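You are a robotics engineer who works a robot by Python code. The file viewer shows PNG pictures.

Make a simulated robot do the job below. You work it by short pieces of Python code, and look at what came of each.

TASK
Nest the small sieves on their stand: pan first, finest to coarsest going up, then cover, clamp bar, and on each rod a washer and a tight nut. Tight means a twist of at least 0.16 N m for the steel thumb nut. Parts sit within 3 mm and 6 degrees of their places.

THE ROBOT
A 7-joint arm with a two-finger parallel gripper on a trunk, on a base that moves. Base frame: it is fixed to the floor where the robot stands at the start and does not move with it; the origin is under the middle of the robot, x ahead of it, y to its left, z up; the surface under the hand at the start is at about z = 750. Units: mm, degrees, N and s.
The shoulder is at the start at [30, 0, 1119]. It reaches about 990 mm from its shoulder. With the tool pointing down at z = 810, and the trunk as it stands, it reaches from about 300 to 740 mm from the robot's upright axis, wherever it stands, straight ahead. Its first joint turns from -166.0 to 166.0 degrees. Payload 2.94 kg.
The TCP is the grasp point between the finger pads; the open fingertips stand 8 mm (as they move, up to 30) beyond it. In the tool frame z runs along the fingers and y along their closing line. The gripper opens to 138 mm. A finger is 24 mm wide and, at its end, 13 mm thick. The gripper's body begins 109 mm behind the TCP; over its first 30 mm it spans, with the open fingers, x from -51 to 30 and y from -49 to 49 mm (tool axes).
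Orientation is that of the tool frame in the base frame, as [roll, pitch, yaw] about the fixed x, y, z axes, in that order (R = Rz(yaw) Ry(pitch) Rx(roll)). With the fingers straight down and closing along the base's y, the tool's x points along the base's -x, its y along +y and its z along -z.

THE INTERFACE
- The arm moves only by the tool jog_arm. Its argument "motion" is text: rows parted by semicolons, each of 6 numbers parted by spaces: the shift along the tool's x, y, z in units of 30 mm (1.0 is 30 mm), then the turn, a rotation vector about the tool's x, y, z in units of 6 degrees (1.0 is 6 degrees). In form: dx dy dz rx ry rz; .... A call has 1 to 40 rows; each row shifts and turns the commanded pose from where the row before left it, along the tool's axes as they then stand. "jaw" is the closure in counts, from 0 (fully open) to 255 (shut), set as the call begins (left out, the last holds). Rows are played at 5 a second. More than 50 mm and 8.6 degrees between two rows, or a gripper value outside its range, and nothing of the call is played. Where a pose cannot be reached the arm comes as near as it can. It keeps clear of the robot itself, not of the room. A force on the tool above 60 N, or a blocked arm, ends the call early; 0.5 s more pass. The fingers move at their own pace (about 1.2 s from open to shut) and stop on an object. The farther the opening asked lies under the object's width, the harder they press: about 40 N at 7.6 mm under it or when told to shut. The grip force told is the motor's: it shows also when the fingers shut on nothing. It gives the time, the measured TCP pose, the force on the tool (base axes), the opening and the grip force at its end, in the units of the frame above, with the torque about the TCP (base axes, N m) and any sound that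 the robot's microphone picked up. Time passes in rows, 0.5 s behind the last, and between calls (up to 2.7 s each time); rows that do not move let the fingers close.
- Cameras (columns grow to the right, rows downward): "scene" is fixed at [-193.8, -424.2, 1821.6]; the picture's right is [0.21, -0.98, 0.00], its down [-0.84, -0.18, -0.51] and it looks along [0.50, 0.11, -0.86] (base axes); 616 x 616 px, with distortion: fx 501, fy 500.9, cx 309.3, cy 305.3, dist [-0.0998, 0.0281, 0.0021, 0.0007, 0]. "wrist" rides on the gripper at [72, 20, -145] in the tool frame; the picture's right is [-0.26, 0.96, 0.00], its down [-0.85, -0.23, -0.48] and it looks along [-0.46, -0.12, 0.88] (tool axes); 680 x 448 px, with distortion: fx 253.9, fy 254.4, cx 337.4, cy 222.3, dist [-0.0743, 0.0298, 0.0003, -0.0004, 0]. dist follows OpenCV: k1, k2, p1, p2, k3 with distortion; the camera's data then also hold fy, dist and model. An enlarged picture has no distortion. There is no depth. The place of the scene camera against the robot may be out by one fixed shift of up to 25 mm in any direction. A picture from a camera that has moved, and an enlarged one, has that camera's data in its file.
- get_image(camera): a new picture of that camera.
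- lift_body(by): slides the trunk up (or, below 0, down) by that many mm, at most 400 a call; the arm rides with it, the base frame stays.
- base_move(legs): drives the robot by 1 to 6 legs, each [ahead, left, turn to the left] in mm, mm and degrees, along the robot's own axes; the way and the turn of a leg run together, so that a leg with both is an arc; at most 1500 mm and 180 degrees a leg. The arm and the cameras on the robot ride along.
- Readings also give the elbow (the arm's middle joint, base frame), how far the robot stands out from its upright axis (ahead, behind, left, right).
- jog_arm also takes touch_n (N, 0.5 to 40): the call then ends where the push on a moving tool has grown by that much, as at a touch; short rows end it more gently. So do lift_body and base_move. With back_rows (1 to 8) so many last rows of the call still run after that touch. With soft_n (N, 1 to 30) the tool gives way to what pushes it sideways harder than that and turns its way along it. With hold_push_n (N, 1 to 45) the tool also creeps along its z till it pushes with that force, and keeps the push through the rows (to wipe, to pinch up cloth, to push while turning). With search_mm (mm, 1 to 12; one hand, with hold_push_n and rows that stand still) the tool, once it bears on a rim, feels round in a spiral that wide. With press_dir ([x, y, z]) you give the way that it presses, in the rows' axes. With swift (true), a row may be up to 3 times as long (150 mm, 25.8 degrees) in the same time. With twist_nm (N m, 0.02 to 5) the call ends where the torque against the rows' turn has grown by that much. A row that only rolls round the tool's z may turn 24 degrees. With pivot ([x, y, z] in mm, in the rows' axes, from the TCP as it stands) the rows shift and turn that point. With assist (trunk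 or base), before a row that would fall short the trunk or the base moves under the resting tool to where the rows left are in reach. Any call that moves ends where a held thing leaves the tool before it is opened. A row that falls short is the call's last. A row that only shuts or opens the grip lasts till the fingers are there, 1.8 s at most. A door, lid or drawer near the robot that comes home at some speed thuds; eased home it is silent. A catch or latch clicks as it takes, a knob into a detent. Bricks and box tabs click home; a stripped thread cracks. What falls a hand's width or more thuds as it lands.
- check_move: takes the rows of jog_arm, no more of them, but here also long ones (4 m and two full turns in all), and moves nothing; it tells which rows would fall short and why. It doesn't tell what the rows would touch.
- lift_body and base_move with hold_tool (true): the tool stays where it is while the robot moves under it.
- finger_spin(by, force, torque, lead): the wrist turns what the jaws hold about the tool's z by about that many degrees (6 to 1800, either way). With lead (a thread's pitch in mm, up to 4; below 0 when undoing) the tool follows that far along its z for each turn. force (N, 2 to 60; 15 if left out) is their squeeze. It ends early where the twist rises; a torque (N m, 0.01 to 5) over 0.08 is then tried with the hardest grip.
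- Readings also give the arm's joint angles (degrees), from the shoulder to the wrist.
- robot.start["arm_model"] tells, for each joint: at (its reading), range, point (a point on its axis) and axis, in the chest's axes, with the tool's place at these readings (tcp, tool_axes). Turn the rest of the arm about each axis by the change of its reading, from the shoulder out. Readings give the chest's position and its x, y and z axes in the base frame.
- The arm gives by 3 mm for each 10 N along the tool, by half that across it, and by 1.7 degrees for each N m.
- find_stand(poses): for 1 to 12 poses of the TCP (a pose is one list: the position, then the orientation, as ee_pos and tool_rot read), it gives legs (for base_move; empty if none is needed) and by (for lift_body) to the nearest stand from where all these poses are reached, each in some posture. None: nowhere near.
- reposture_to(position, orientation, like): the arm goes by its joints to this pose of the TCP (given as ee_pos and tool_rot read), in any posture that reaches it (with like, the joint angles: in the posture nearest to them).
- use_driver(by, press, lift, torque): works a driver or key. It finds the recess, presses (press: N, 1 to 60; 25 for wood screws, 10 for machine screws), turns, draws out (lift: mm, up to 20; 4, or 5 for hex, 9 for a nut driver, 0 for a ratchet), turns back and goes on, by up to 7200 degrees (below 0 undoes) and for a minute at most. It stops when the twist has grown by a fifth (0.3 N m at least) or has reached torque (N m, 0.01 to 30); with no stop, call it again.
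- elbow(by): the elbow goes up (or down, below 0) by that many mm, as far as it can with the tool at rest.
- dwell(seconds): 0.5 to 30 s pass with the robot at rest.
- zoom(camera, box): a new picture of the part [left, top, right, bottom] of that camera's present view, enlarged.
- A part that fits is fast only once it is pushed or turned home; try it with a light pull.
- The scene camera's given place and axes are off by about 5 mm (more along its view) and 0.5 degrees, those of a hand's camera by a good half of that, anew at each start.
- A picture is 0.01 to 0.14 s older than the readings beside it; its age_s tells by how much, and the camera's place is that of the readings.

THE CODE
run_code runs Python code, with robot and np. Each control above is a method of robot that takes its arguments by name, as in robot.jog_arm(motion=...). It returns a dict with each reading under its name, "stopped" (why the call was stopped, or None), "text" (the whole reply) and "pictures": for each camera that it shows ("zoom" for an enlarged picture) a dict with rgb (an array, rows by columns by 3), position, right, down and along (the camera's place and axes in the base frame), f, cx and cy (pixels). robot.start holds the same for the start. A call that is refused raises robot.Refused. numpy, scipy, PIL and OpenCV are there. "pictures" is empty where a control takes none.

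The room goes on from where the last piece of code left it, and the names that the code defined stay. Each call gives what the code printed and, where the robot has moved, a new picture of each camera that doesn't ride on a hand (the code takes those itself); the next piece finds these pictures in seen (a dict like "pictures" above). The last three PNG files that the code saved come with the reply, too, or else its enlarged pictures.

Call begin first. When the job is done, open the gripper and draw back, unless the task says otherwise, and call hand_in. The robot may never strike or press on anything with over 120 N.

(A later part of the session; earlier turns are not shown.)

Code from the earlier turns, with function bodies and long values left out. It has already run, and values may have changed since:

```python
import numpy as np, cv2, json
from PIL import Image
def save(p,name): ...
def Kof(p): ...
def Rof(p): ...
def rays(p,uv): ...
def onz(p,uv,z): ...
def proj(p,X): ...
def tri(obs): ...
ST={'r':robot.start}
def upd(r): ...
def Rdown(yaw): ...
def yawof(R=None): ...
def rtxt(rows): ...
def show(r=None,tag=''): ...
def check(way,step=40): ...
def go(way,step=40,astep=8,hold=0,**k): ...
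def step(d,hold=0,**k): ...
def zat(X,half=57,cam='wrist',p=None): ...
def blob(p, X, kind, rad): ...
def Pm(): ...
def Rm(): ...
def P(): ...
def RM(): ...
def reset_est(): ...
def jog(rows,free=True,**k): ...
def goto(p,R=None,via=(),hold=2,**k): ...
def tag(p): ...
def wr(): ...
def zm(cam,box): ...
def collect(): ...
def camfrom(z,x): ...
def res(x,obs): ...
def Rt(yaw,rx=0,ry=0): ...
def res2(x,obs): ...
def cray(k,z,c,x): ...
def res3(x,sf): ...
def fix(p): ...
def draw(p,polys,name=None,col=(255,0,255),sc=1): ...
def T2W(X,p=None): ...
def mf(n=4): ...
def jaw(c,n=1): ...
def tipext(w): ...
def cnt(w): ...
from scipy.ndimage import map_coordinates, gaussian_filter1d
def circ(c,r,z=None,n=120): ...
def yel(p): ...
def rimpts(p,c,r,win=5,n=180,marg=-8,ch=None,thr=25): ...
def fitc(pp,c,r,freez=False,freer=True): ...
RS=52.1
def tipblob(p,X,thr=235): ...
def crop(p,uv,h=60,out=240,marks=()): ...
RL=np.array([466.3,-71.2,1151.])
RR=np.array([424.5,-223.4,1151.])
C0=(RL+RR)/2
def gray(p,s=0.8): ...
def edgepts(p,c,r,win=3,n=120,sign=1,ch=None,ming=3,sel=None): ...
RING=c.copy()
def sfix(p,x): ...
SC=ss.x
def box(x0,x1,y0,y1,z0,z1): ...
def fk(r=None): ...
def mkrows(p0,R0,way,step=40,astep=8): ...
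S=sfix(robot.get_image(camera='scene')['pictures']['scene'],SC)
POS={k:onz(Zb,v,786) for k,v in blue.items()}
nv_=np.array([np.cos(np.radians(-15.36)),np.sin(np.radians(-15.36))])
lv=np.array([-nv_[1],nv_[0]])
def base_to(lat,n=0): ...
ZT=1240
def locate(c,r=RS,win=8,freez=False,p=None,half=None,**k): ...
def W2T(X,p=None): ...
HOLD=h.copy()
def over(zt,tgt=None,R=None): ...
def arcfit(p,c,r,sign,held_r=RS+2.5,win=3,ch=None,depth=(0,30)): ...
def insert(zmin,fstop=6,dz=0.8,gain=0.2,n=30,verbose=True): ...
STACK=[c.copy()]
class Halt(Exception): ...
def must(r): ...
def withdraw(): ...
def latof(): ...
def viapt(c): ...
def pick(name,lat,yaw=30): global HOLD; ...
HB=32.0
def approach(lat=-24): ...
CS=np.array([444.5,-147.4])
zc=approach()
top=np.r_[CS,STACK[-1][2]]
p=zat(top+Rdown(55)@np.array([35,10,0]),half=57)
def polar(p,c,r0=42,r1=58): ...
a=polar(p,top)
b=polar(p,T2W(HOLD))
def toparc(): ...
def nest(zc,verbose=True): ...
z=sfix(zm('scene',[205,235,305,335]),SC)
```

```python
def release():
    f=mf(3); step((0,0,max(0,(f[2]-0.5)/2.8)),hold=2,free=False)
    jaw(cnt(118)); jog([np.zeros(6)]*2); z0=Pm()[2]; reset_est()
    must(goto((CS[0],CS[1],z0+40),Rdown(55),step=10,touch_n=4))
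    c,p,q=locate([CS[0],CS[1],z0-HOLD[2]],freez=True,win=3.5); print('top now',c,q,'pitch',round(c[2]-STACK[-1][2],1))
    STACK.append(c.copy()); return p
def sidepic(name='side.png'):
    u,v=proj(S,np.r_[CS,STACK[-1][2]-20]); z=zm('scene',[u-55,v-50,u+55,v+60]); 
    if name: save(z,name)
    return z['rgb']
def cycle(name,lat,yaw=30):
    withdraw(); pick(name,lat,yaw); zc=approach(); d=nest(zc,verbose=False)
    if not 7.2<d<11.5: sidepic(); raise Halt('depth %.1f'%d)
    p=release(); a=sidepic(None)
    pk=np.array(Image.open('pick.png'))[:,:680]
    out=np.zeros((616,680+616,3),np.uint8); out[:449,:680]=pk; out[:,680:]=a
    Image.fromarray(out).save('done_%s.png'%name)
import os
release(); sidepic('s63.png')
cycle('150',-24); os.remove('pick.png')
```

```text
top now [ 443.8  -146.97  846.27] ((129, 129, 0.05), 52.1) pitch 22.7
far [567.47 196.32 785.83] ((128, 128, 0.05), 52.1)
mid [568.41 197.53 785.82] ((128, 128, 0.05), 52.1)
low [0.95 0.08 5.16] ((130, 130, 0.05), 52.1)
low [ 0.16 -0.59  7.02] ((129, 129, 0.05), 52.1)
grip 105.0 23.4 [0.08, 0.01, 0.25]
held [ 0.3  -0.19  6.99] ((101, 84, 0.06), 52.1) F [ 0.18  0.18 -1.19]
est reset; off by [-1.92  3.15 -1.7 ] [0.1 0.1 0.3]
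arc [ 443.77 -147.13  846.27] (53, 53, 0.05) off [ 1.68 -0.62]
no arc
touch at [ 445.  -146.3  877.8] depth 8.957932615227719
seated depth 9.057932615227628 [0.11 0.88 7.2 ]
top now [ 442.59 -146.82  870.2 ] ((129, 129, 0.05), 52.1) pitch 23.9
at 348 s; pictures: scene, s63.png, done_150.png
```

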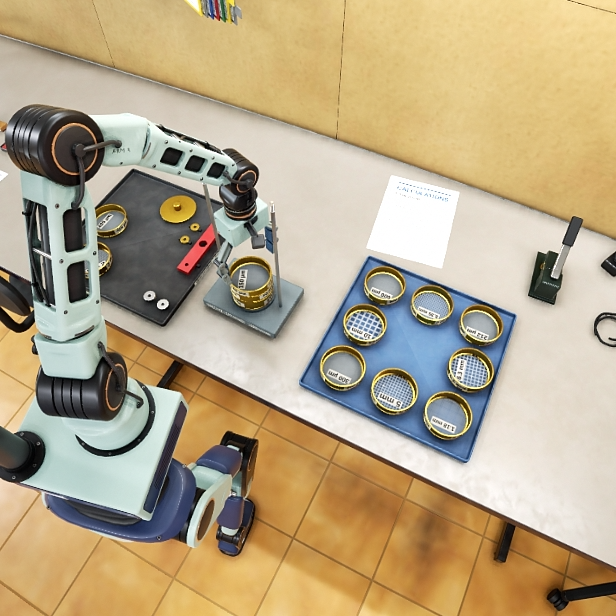

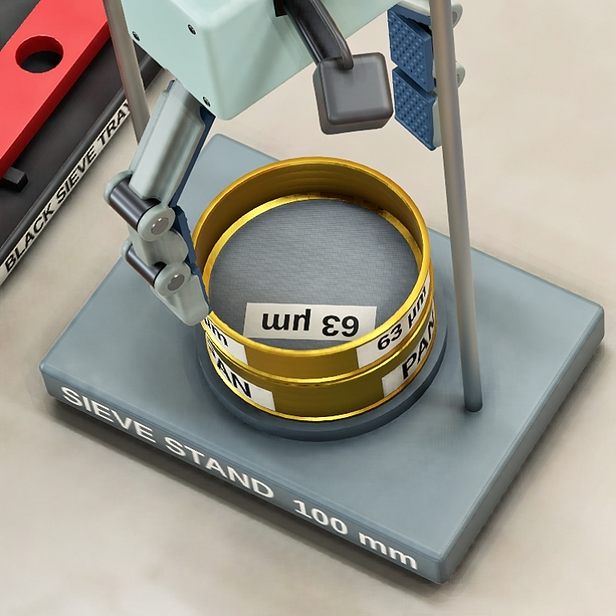

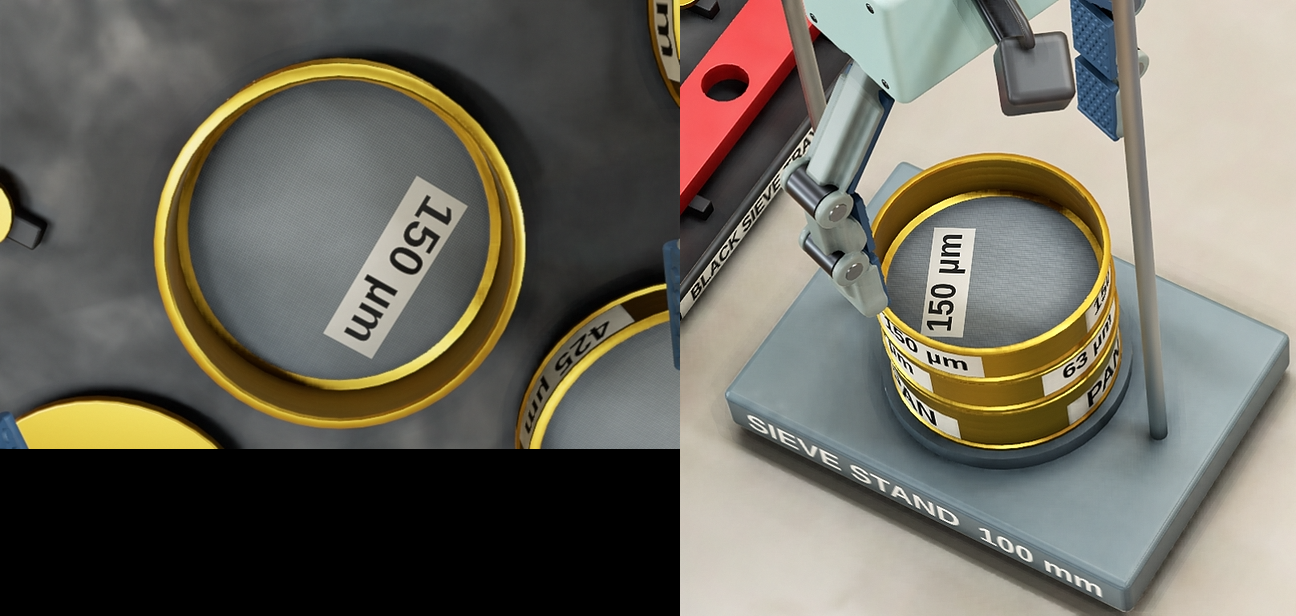

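```python
CS=np.array([444.0,-147.2])
cycle('212',-350); cycle('300',-150); os.remove('pick.png')
```

```text
base [-86.2, -328.5, -0.4] want [ -92.71 -337.5 ] ee [360.9, -454.1, 1239.3] [-179.8, 0.3, -125.4] stop None t 363.8
far [ 479.95 -712.34  786.5 ] ((132, 132, 0.05), 52.1)
mid [ 479.84 -712.76  786.89] ((130, 130, 0.04), 52.1)
low [0.16 0.24 8.93] ((129, 129, 0.05), 52.1)
low [0.07 0.28 7.68] ((129, 129, 0.05), 52.1)
grip 104.7 23.1 [-0.46, 0.01, 0.41]
held [-0.97 -0.29  7.79] ((121, 102, 0.09), 52.1) F [-0.01 -0.11 -1.12]
base [-6.7, -28.1, -0.5] want [ -6.36 -23.14] ee [463.2, -340.6, 1241.1] [-179.9, 0.2, -125.1] stop None t 382.6
arc [ 443.93 -146.27  870.2 ] (49, 49, 0.03) off [ 0.55 -1.03]
no arc
touch at [ 444.  -148.7  903. ] depth 8.490014400111363
seated depth 9.590014400111386 [-0.28 -0.24  6.58]
top now [ 443.71 -146.13  894.88] ((129, 129, 0.05), 52.1) pitch 24.7
base [-39.7, -138.7, -0.4] want [ -39.73 -144.64] ee [409.9, -260.6, 1239.0] [-179.9, 0.1, -125.1] stop None t 426.3
far [ 297.49 -401.25  786.57] ((129, 129, 0.05), 52.1)
mid [ 296.16 -400.52  786.99] ((130, 130, 0.04), 52.1)
low [-0.44  0.8   7.49] ((129, 129, 0.05), 52.1)
low [-0.14 -0.34  7.47] ((129, 129, 0.05), 52.1)
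grip 104.7 23.2 [-0.11, -0.07, -0.09]
held [-0.07 -0.34  7.69] ((125, 121, 0.1), 52.1) F [-0.13 -0.09 -1.  ]
base [-6.8, -24.0, -0.7] want [ -6.36 -23.14] ee [332.1, -289.2, 1240.5] [-179.9, 0.1, -125.2] stop None t 443.1
arc [ 442.55 -146.09  894.88] (53, 53, 0.04) off [ 1.88 -1.36]
no arc
touch at [ 442.4 -146.6  926.3] depth 9.775717385527514
seated depth 9.775717385527514 [-0.44  0.75  6.96]
top now [ 441.41 -147.38  918.38] ((131, 131, 0.05), 52.1) pitch 23.5
at 472 s; pictures: scene, done_212.png, done_300.png
```

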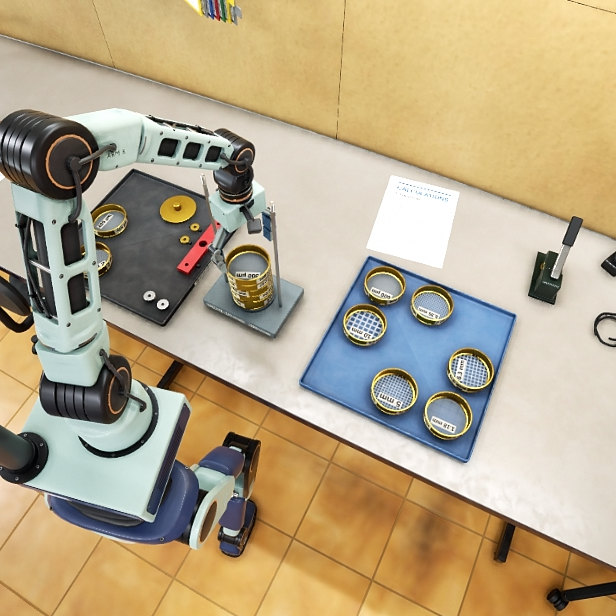

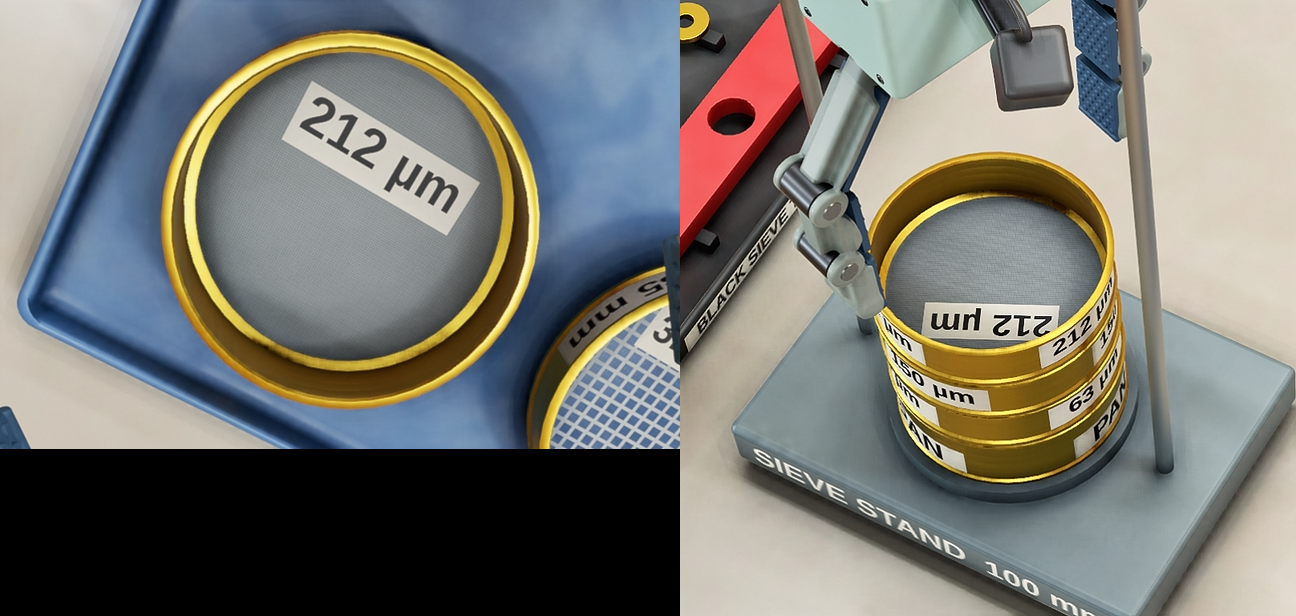

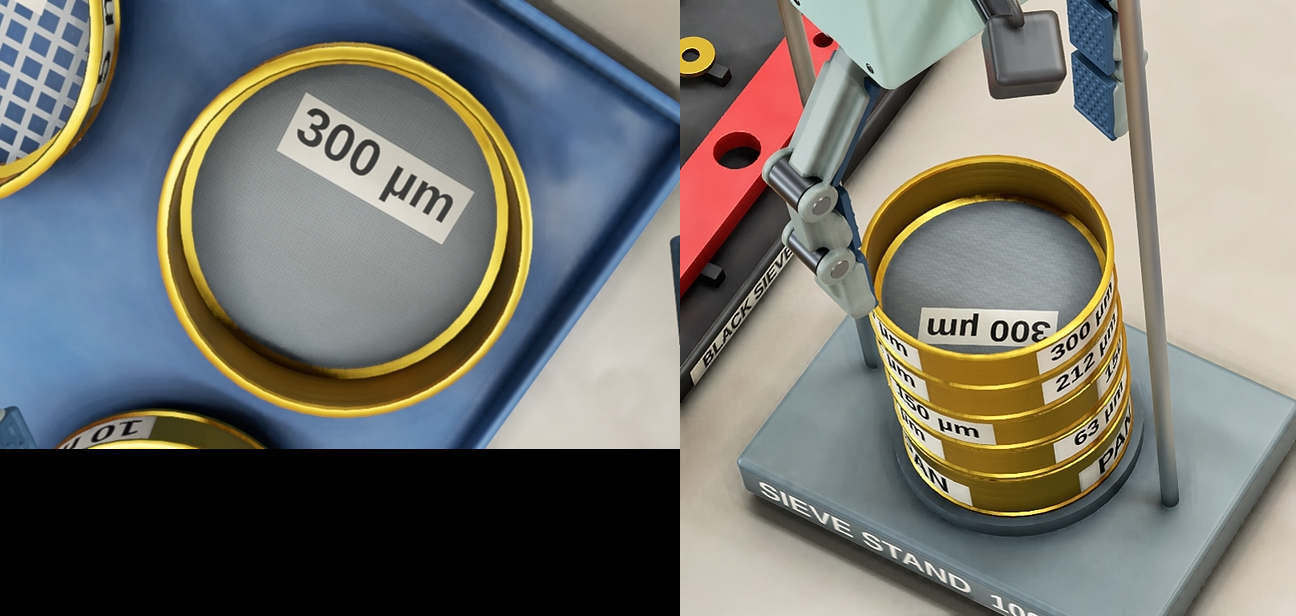

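```python
def rodoff(p,X,zs,rad=4.0,win=4):
    o=p['position']; b=X[:2]-o[:2]; L=np.linalg.norm(b); b/=L; n=np.array([-b[1],b[0]]); re=rad/np.sqrt(1-(rad/L)**2)
    im=cv2.GaussianBlur(p['rgb'].astype(np.float32),(0,0),0.7); H,Wd=im.shape[:2]
    ds=np.arange(-win-re-1,win+re+1,0.05); acc=np.zeros(len(ds)); cntn=0
    for z in zs:
        uv=proj(p,np.c_[X[0]+n[0]*ds,X[1]+n[1]*ds,np.full(len(ds),z)])
        if uv.min()<1 or uv[:,0].max()>Wd-2 or uv[:,1].max()>H-2: continue
        g=np.sqrt(sum(gaussian_filter1d(map_coordinates(im[...,k],[uv[:,1],uv[:,0]],order=1),2,order=1,mode='nearest')**2 for k in range(3)))
        acc+=g/(g.max()+1); cntn+=1
    k=int(round(2*re/0.05)); sc=acc[:-k]*acc[k:]; i=np.argmax(sc)
    return n,ds[i]+k*0.025,cntn,np.sqrt(sc[i])/max(cntn,1)
def axis_now(ztop,pic=None):
    w=wr(); A=[];B=[];ims=[]
    for X,z0,z1 in ((RR,ztop-40,ztop+30),(RL,ztop-5,ztop+40)):
        z1=min(z1,1125); z0=min(z0,z1-40)
        Xm=np.r_[X[:2],(z0+z1)/2]; p=zat(Xm,half=57,p=w)
        n,d,k,sc=rodoff(p,X,np.linspace(z0,z1,40)); A.append(n);B.append(d)
        Y=X[:2]+n*d; ims.append(draw(p,[np.array([np.r_[Y+s*4*n,z0],np.r_[Y+s*4*n,z1]]) for s in(-1,1)]))
        print('  rod',round(d,2),k,round(sc,2))
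    d=np.linalg.solve(np.array(A),np.array(B))
    if pic: Image.fromarray(np.hstack(ims)).save(pic)
    return C0[:2]+d
ax=axis_now(STACK[-1][2],'a.png'); print(ax,'top-axis',STACK[-1][:2]-ax)
save(wr(),'b.png')
```

```text
rod -0.44 40 0.67
  rod -0.15 40 0.66
[ 445.28 -147.79] top-axis [-3.87  0.4 ]
at 472 s; pictures: a.png, b.png
```

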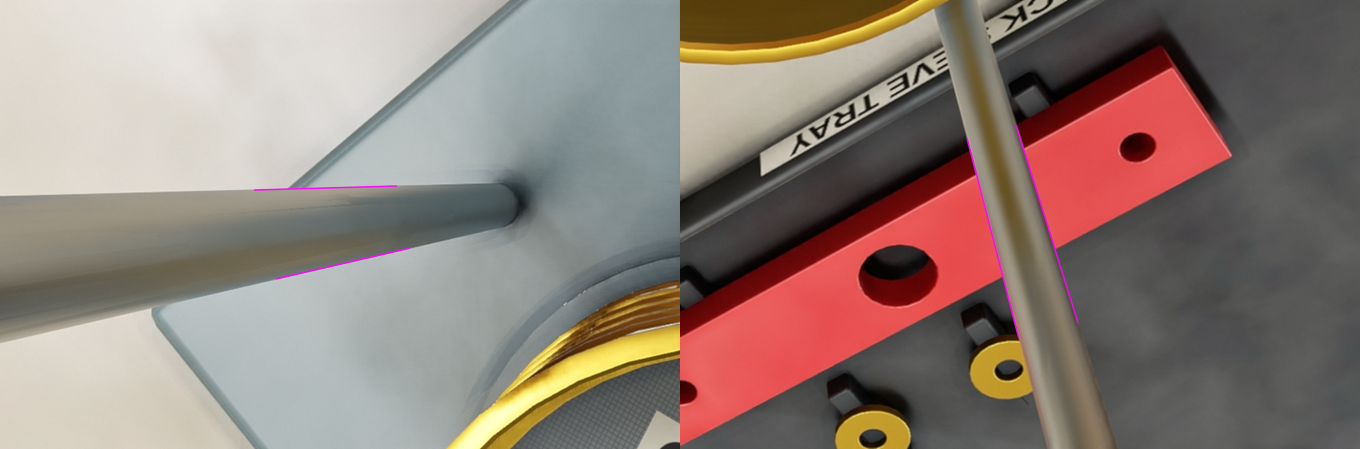

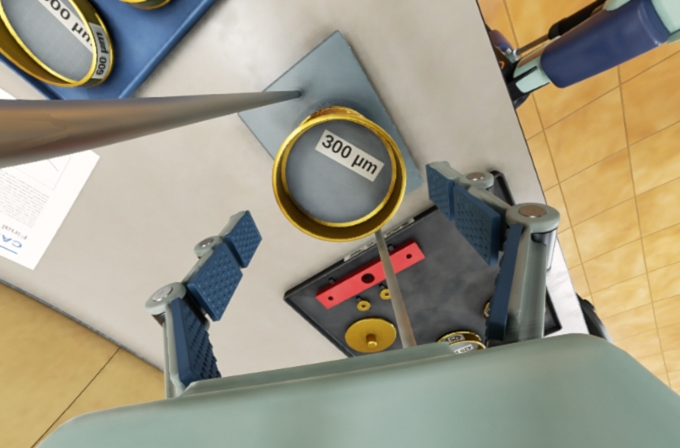

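```python
withdraw()
Zs=sfix(zm('scene',[200,225,303,328]),SC)
draw(Zs,[circ(np.r_[C0[:2],823.5+23.8*i],RS) for i in range(5)]+[circ(RING,56),[RL-[0,0,200],RL-[0,0,368]],[RR-[0,0,200],RR-[0,0,368]]],'a.png',sc=2)
def survey(yaws,z=1180,ztop=None):
    ztop=STACK[-1][2] if ztop is None else ztop; out=[]
    for y in yaws:
        must(goto((C0[0],C0[1],z),Rdown(y)))
        c,p,q=locate(np.r_[C0[:2],ztop],win=6); 
        ax=axis_now(ztop); print(y,'rim',c,q,'axis',ax,'off',c[:2]-ax); out.append(p)
    return out
pp=survey((55,130,55,-25,-100,-125,-25,55))
Image.fromarray(np.vstack([np.hstack([p['rgb'] for p in pp[:2]]),np.hstack([p['rgb'] for p in (pp[3],pp[5])])])).save('b.png')
```

```text
rod -0.94 40 0.81
  rod 0.75 40 0.78
55 rim [ 440.63 -147.24  918.38] ((132, 132, 0.05), 52.14) axis [ 444.35 -147.6 ] off [-3.72  0.36]
  rod -0.36 40 0.54
  rod -0.3 40 0.59
130 rim [ 442.64 -146.95  918.38] ((128, 127, 0.05), 52.15) axis [ 445.67 -146.86] off [-3.03 -0.09]
  rod -0.69 40 0.88
  rod 0.25 40 0.79
55 rim [ 441.19 -147.81  918.38] ((132, 132, 0.05), 52.12) axis [ 444.85 -147.73] off [-3.66 -0.07]
  rod -0.8 40 0.8
  rod 0.45 40 0.68
-25 rim [ 440.9  -146.45  918.38] ((132, 132, 0.05), 52.13) axis [ 444.54 -147.19] off [-3.64  0.74]
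  rod -1.55 40 0.84
  rod 0.0 40 0.35
-100 rim [ 441.63 -144.59  918.38] ((129, 128, 0.05), 52.12) axis [ 444.35 -145.61] off [-2.72  1.02]
  rod -2.55 40 0.79
  rod 0.91 40 0.37
-125 rim [ 440.52 -145.89  918.38] ((127, 127, 0.05), 52.12) axis [ 443.02 -146.3 ] off [-2.5   0.41]
  rod -1.25 40 0.81
  rod 0.8 40 0.7
-25 rim [ 440.46 -145.85  918.38] ((132, 132, 0.05), 52.08) axis [ 444.02 -147.02] off [-3.56  1.18]
  rod -1.34 40 0.83
  rod 0.3 40 0.78
55 rim [ 440.61 -147.7   918.38] ((132, 132, 0.05), 52.15) axis [ 444.47 -148.27] off [-3.86  0.57]
at 500 s; pictures: scene, a.png, b.png
```

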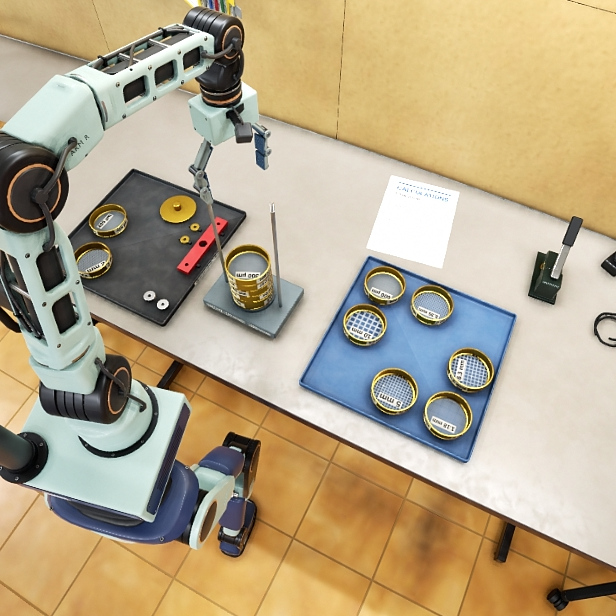

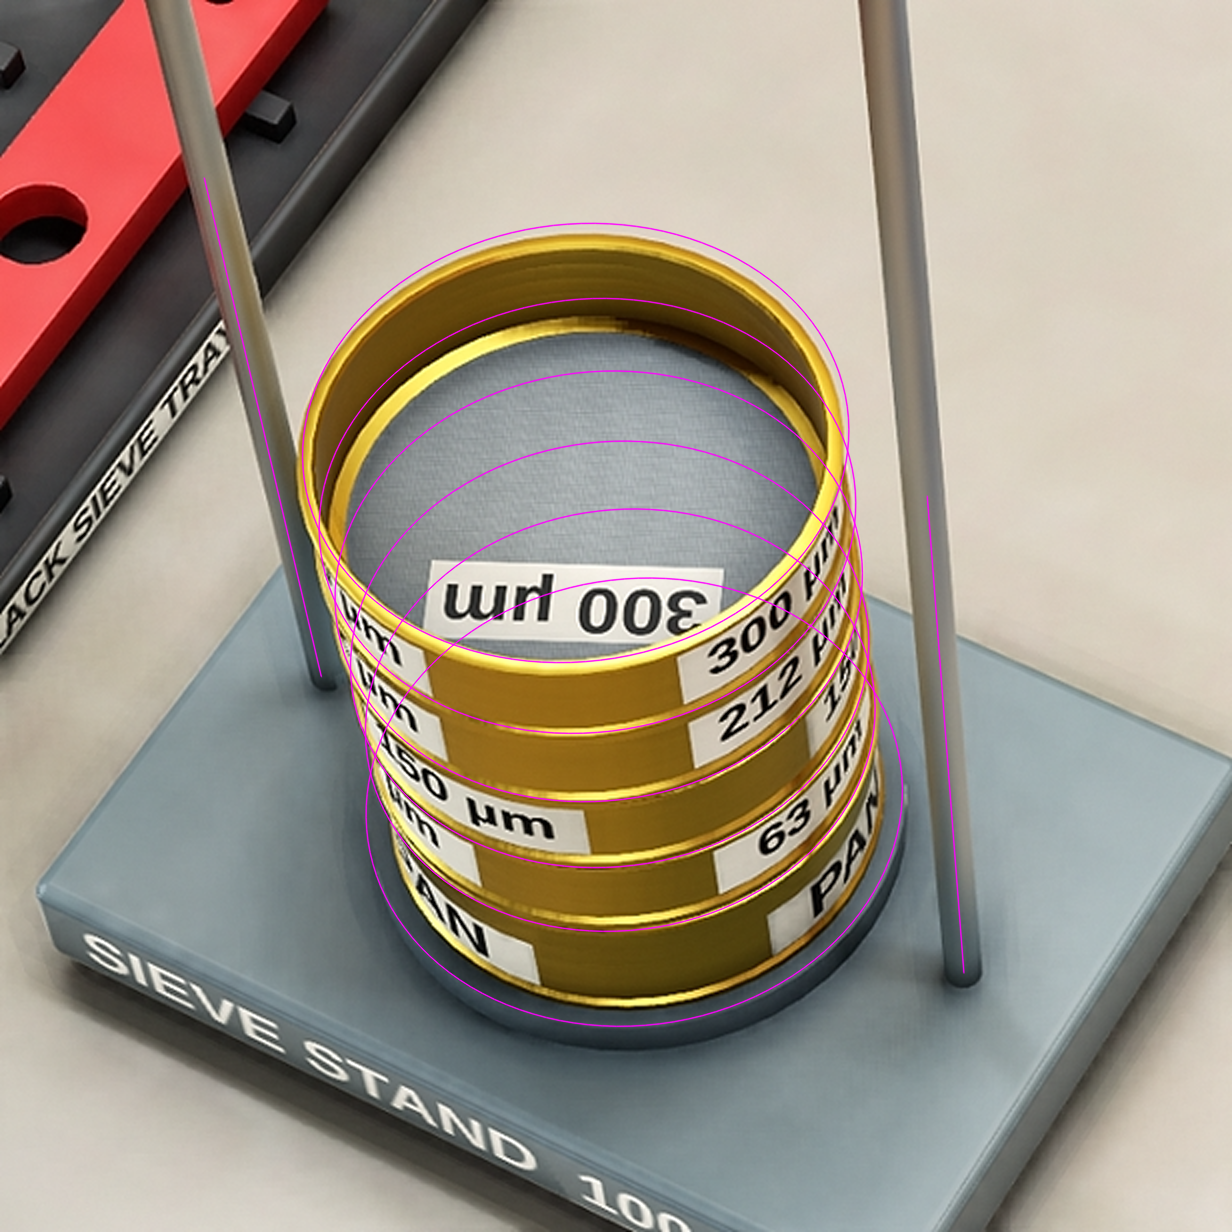

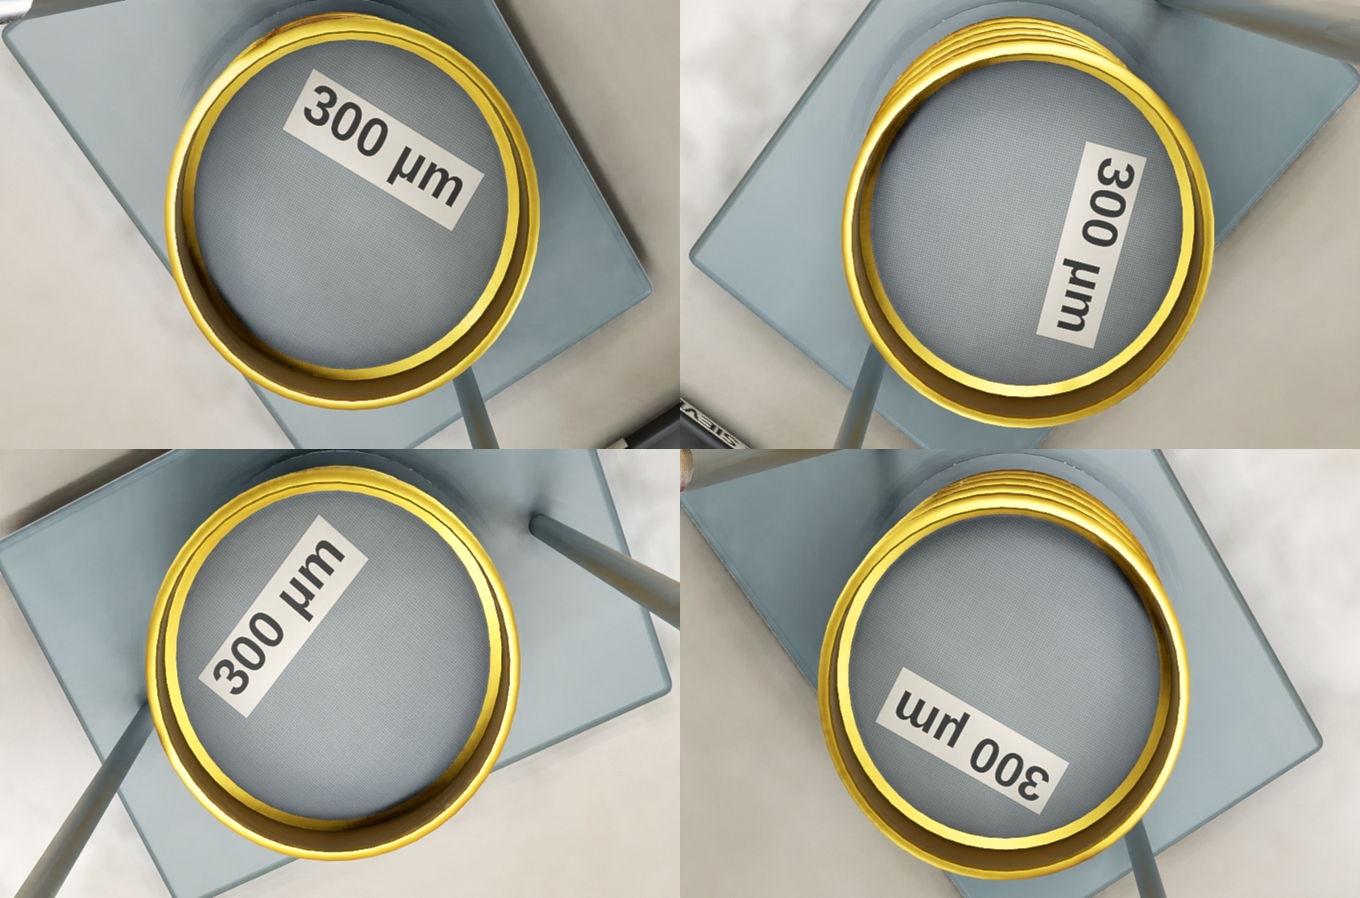

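```python
def NL(n,lat,z): return np.r_[nv_*n+lv*lat,z]
print(C0[:2]@nv_,C0[:2]@lv)
Rv=Rt(-90,0,-22); print(Rv[:,2])
way=[((C0[0],C0[1],ZT),Rdown(0)),(NL(469,190,ZT),Rdown(-90)),(NL(469,190,1000),Rdown(-90)),(NL(469,170,900),Rv)]
print(check(way)); must(go(way,hold=2)); show(); print(ST['r']['elbow'])
w=wr(); save(w,'a.png')
p=zat(np.r_[C0[:2],860],half=85,p=w); SV=p
draw(p,[],'b.png',sc=2)
```

```text
468.50782652514766 -24.0596443174489
[ 0.   -0.37 -0.93]
every row is in reach
 t 506.5 pos [496.8, 40.0, 898.3] rot [-179.9, 22.2, 89.8] F [-0.2, -0.2, -0.2] T [-0.04, 0.01, 0.0] w 118.4 g 0.1 stop None
[220.4, 150.6, 1367.4]
at 507 s; pictures: scene, a.png, b.png
```

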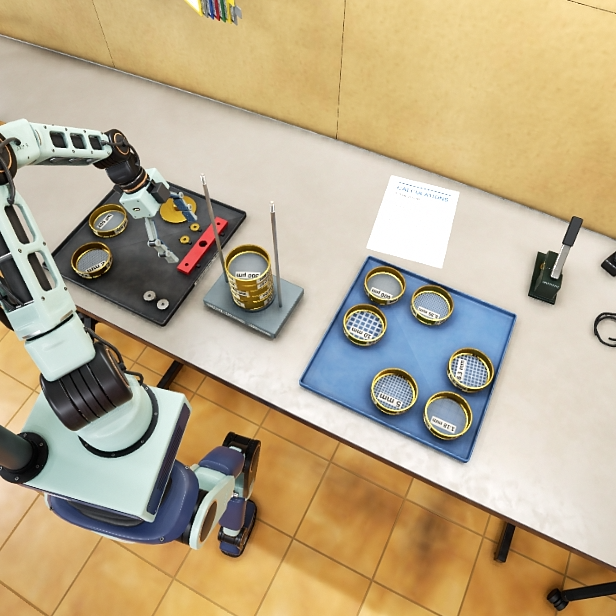

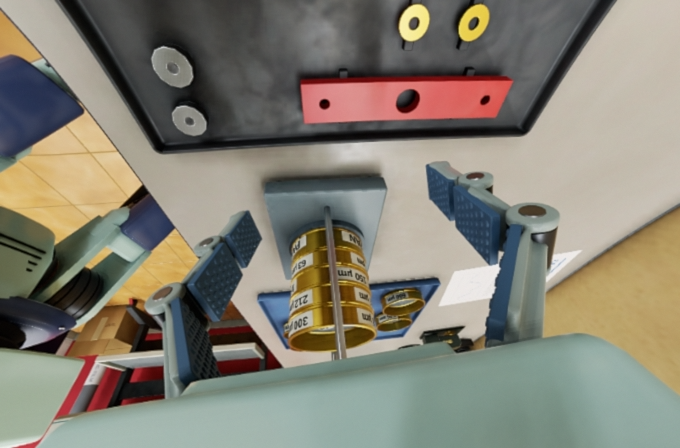

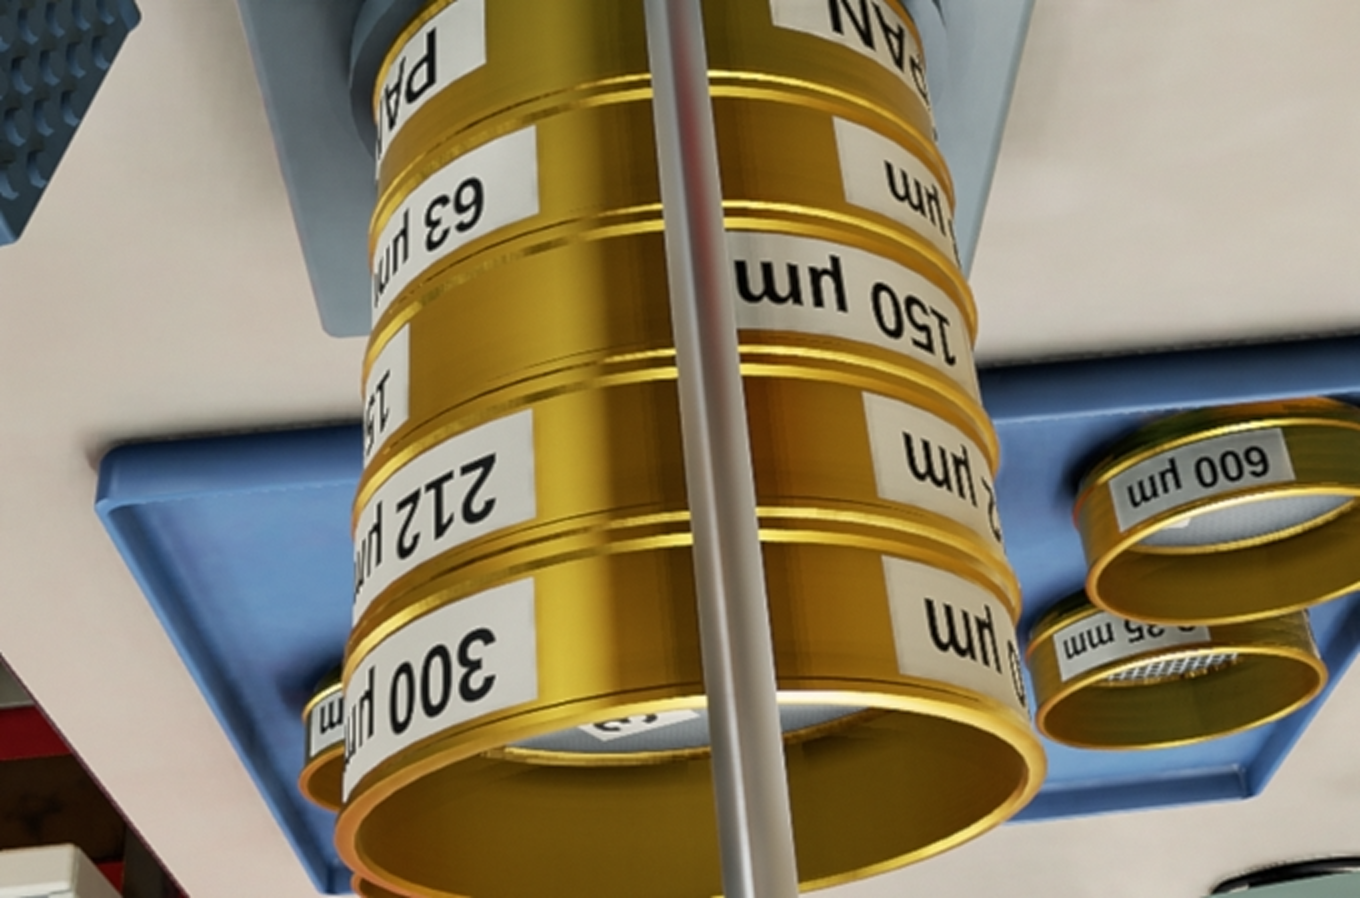

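```python
def rectify(p,z0,z1,sc=6,hw=65):
    o=p['position']; b=C0[:2]-o[:2]; L=np.linalg.norm(b); b/=L; n=np.array([-b[1],b[0]])
    cen=C0[:2]-b*RS**2/L
    U=np.arange(-hw,hw,1/sc); Zz=np.arange(z1,z0,-1/sc)
    X=np.stack(np.broadcast_arrays(cen[0]+n[0]*U[None,:],cen[1]+n[1]*U[None,:],Zz[:,None]),-1)
    uv=proj(p,X.reshape(-1,3)).reshape(len(Zz),len(U),2).astype(np.float32)
    return cv2.remap(p['rgb'],uv[...,0],uv[...,1],cv2.INTER_LINEAR),U,Zz,n,L
def profile(p,levels,name=None):
    im,U,Zz,n,L=rectify(p,levels[0]-40,levels[-1]+10)
    f=im.astype(np.float32); Y=cv2.GaussianBlur((f[...,0]*.5+f[...,1]*.5-f[...,2]),(0,0),0.8)
    out=[]
    for z in levels:
        i=np.argmin(abs(Zz-z)); row=Y[max(0,i-3):i+4].mean(0); e=[]
        for s in(-1,1):
            idx=np.where((U*s>44)&(U*s<60))[0][::s]; v=row[idx]; lo=np.median(v[-15:]); j=np.where(v>lo+28)[0]
            e.append(U[idx[j[-1]]] if len(j) else np.nan)
            if len(j): cv2.circle(im,(int(idx[j[-1]]),int(i)),3,(255,0,255),1)
        out.append(((e[0]+e[1])/2,e[1]-e[0]))
    if name: Image.fromarray(im).save(name)
    return np.array(out),n
p=zat(np.r_[C0[:2],850],half=105)
o,n=profile(p,[823.5+23.8*i for i in range(5)],'a.png'); print(o,n)
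print(rodoff(p,RL,np.linspace(830,910,40)))
```

```text
[[  0.17 102.33]
 [  0.17 103.  ]
 [ -0.83 104.  ]
 [  2.42 114.83]
 [ -2.33 102.67]] [ 0.98 -0.22]
(array([ 0.98, -0.21]), np.float64(0.7994030099946698), 40, np.float64(0.6611286524065106))
at 507 s; pictures: a.png
```

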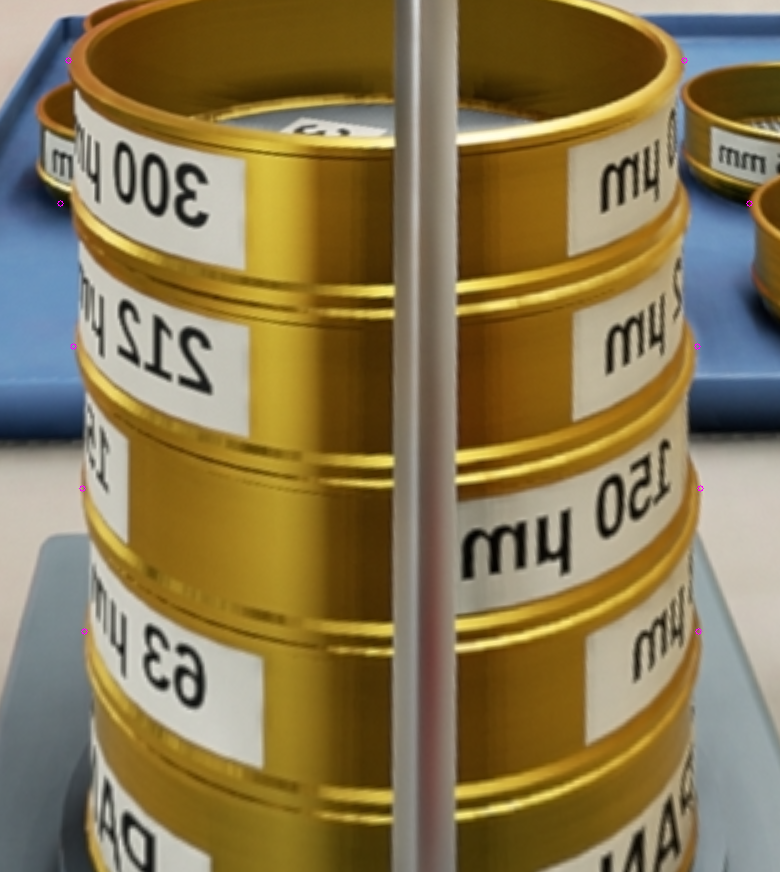

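```python
def axis_now(ztop,pic=None,v=False):
    w=wr(); A=[];B=[];ims=[];sc_=[]
    for X,z0,z1 in ((RR,ztop-40,ztop+30),(RL,ztop-5,ztop+40)):
        z1=min(z1,1125); z0=min(z0,z1-40)
        Xm=np.r_[X[:2],(z0+z1)/2]; p=zat(Xm,half=57,p=w)
        n,d,k,sc=rodoff(p,X,np.linspace(z0,z1,40)); A.append(n);B.append(d); sc_.append(round(float(sc),2))
        Y=X[:2]+n*d; ims.append(draw(p,[np.array([np.r_[Y+s*4*n,z0],np.r_[Y+s*4*n,z1]]) for s in(-1,1)]))
    d=np.linalg.solve(np.array(A),np.array(B))
    if pic: Image.fromarray(np.hstack(ims)).save(pic)
    if v or min(sc_)<0.4: print('  rods',np.array(B),sc_)
    return C0[:2]+d-[0.6,0]
way=[(NL(469,190,1000),Rdown(-90)),(NL(469,190,ZT),Rdown(-90)),((C0[0],C0[1],ZT),Rdown(0)),((C0[0],C0[1],ZT),Rdown(55))]
must(go(way,hold=1))
must(goto((444.8,-147.3,887.5),Rdown(55),step=20,touch_n=4)); show()
for i in range(5):
    ax=axis_now(880,'a.png',v=True); e=ax-P()[:2]; print('hand-axis',-e,'P',P(),'Pm',Pm())
    if np.linalg.norm(e)<0.35: break
    must(step((e[0],e[1],0),hold=3,free=False))
save(wr(),'b.png')
```

```text
t 527.4 pos [448.3, -149.0, 888.1] rot [-180.0, 0.0, -125.0] F [0.7, -0.3, -0.8] T [-0.03, 0.0, 0.01] w 118.4 g 0.0 stop None
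  rods [-0.94  1.35] [0.32, 0.39]
hand-axis [ 3.03 -0.87] P [ 446.33 -148.05  887.76] Pm [ 448.3 -149.   888.1]
  rods [-0.24  1.55] [0.32, 0.4]
hand-axis [-0.19 -0.72] P [ 443.31 -147.18  887.76] Pm [ 445.8 -147.9  888.2]
  rods [-0.44  1.1 ] [0.41, 0.41]
hand-axis [-0.24  0.46] P [ 443.5  -146.46  887.76] Pm [ 445.1 -146.   887.7]
  rods [-0.59  0.65] [0.52, 0.4]
hand-axis [-0.26  0.44] P [ 443.74 -146.92  887.76] Pm [ 445.1 -146.   887.6]
  rods [-0.14  0.9 ] [0.43, 0.39]
hand-axis [-0.05 -0.56] P [ 444.   -147.37  887.76] Pm [ 444.  -147.9  887.4]
at 532 s; pictures: scene, a.png, b.png
```

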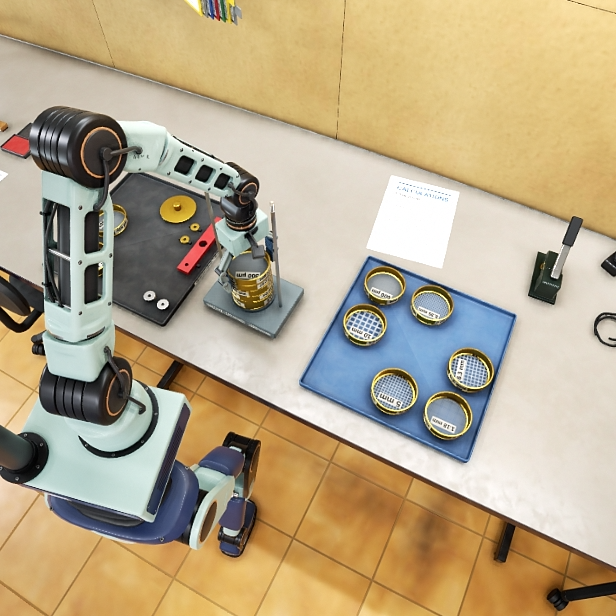

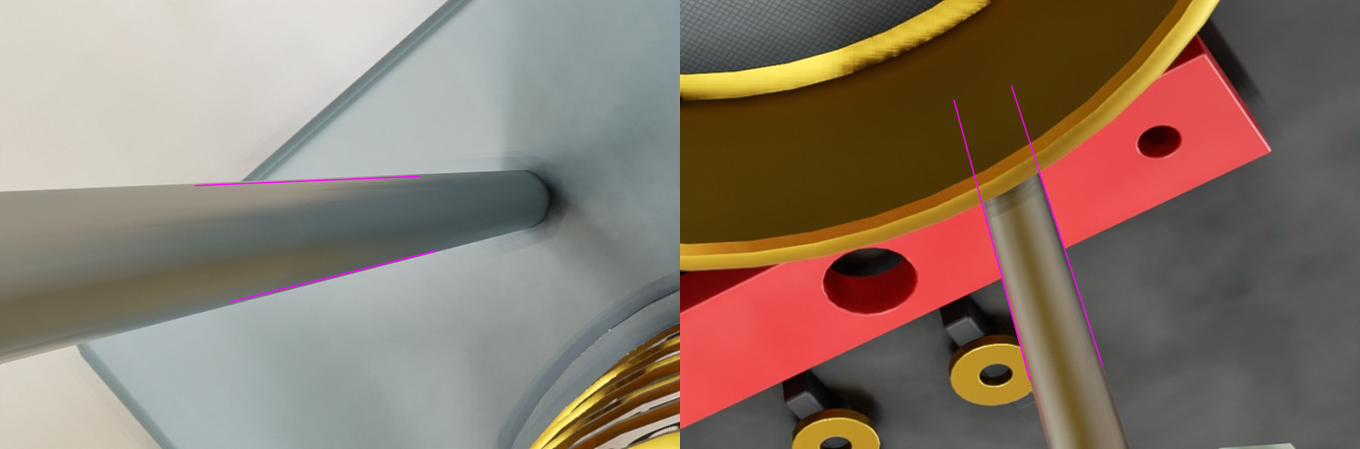

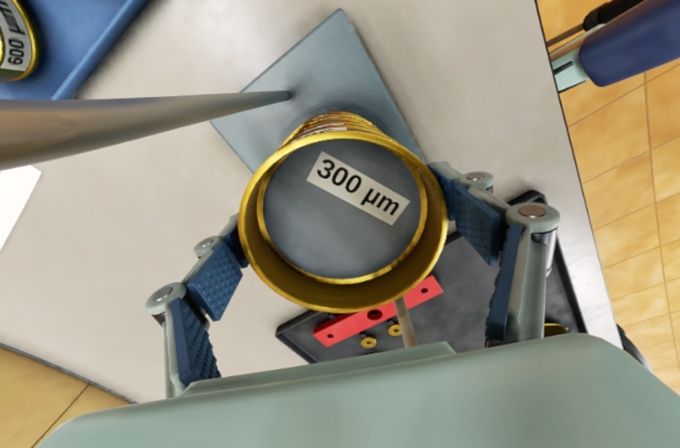

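```python
def topoff(ztop,v=True):
    c,p,q=locate(np.r_[P()[:2],ztop],freez=True,win=4.5); ax=axis_now(max(ztop,P()[2]-10))
    if v: print('top-axis',c[:2]-ax,'hand-axis',P()[:2]-ax,'z',round(c[2],1),q)
    return c[:2]-ax,c,ax
topoff(918.4)
for wd in (108,104.5,102):
    jaw(cnt(wd)); r=jog([np.zeros(6)]*4); print(wd,r['gripper_width'],r['grip_force'],r['mean force'],r['torque']); topoff(918.4)
save(wr(),'b.png')
```

```text
rods [-0.29  0.45] [0.66, 0.25]
top-axis [-3.29  0.39] hand-axis [-0.26  0.43] z 919.7 ((103, 97, 0.1), 52.1)
108 108.6 0.2 [-0.19, 0.13, -0.01] [-0.02, 0.01, 0.0]
  rods [-0.29  0.45] [0.64, 0.25]
top-axis [-2.78  0.16] hand-axis [-0.26  0.43] z 919.7 ((106, 98, 0.11), 52.1)
104.5 104.9 2.0 [-0.13, 0.28, 0.19] [-0.01, -0.03, 0.02]
  rods [-0.24  0.3 ] [0.68, 0.25]
top-axis [-1.37 -0.85] hand-axis [-0.4  0.5] z 919.6 ((105, 84, 0.14), 52.1)
102 104.6 11.1 [-0.27, 0.25, 0.29] [-0.08, -0.08, -0.04]
  rods [-0.24  0.3 ] [0.69, 0.26]
top-axis [-1.39 -0.82] hand-axis [-0.4  0.5] z 919.5 ((105, 85, 0.14), 52.1)
at 536 s; pictures: scene, b.png
```

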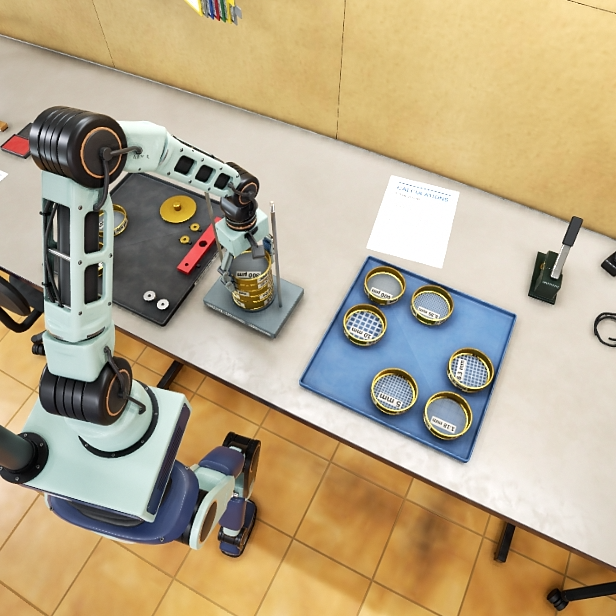

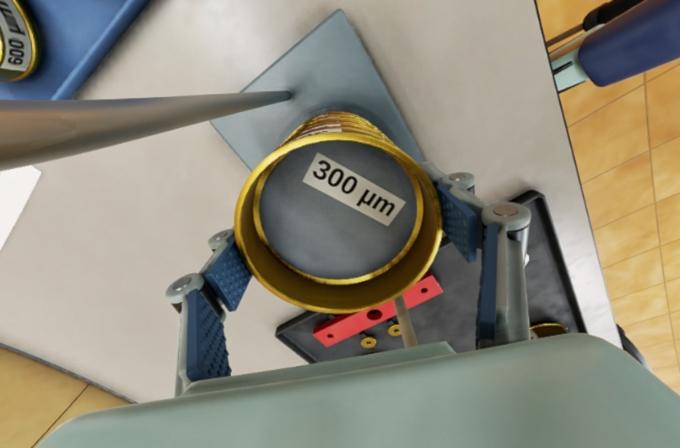

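```python
must(step((0.9,0.4,0),hold=4,free=False)); print(ST['r']['mean force']); topoff(919)
jaw(cnt(116)); jog([np.zeros(6)]*2); topoff(919)
must(step((0,0,38),hold=3,step=10)); 
o,c,ax=topoff(919)
```

```text
[-1.35, -0.48, 0.3]
  rods [0.11 0.3 ] [0.69, 0.26]
top-axis [-0.69 -0.73] hand-axis [0.31 0.59] z 919.5 ((105, 82, 0.11), 52.1)
  rods [0.06 0.3 ] [0.69, 0.26]
top-axis [-0.73 -0.72] hand-axis [0.34 0.63] z 919.5 ((105, 99, 0.09), 52.1)
top-axis [-0.57 -0.67] hand-axis [0.1  1.15] z 919.4 ((130, 130, 0.05), 52.1)
at 540 s; pictures: scene, 734_zoom.png, 736_zoom.png, 737_zoom.png
```

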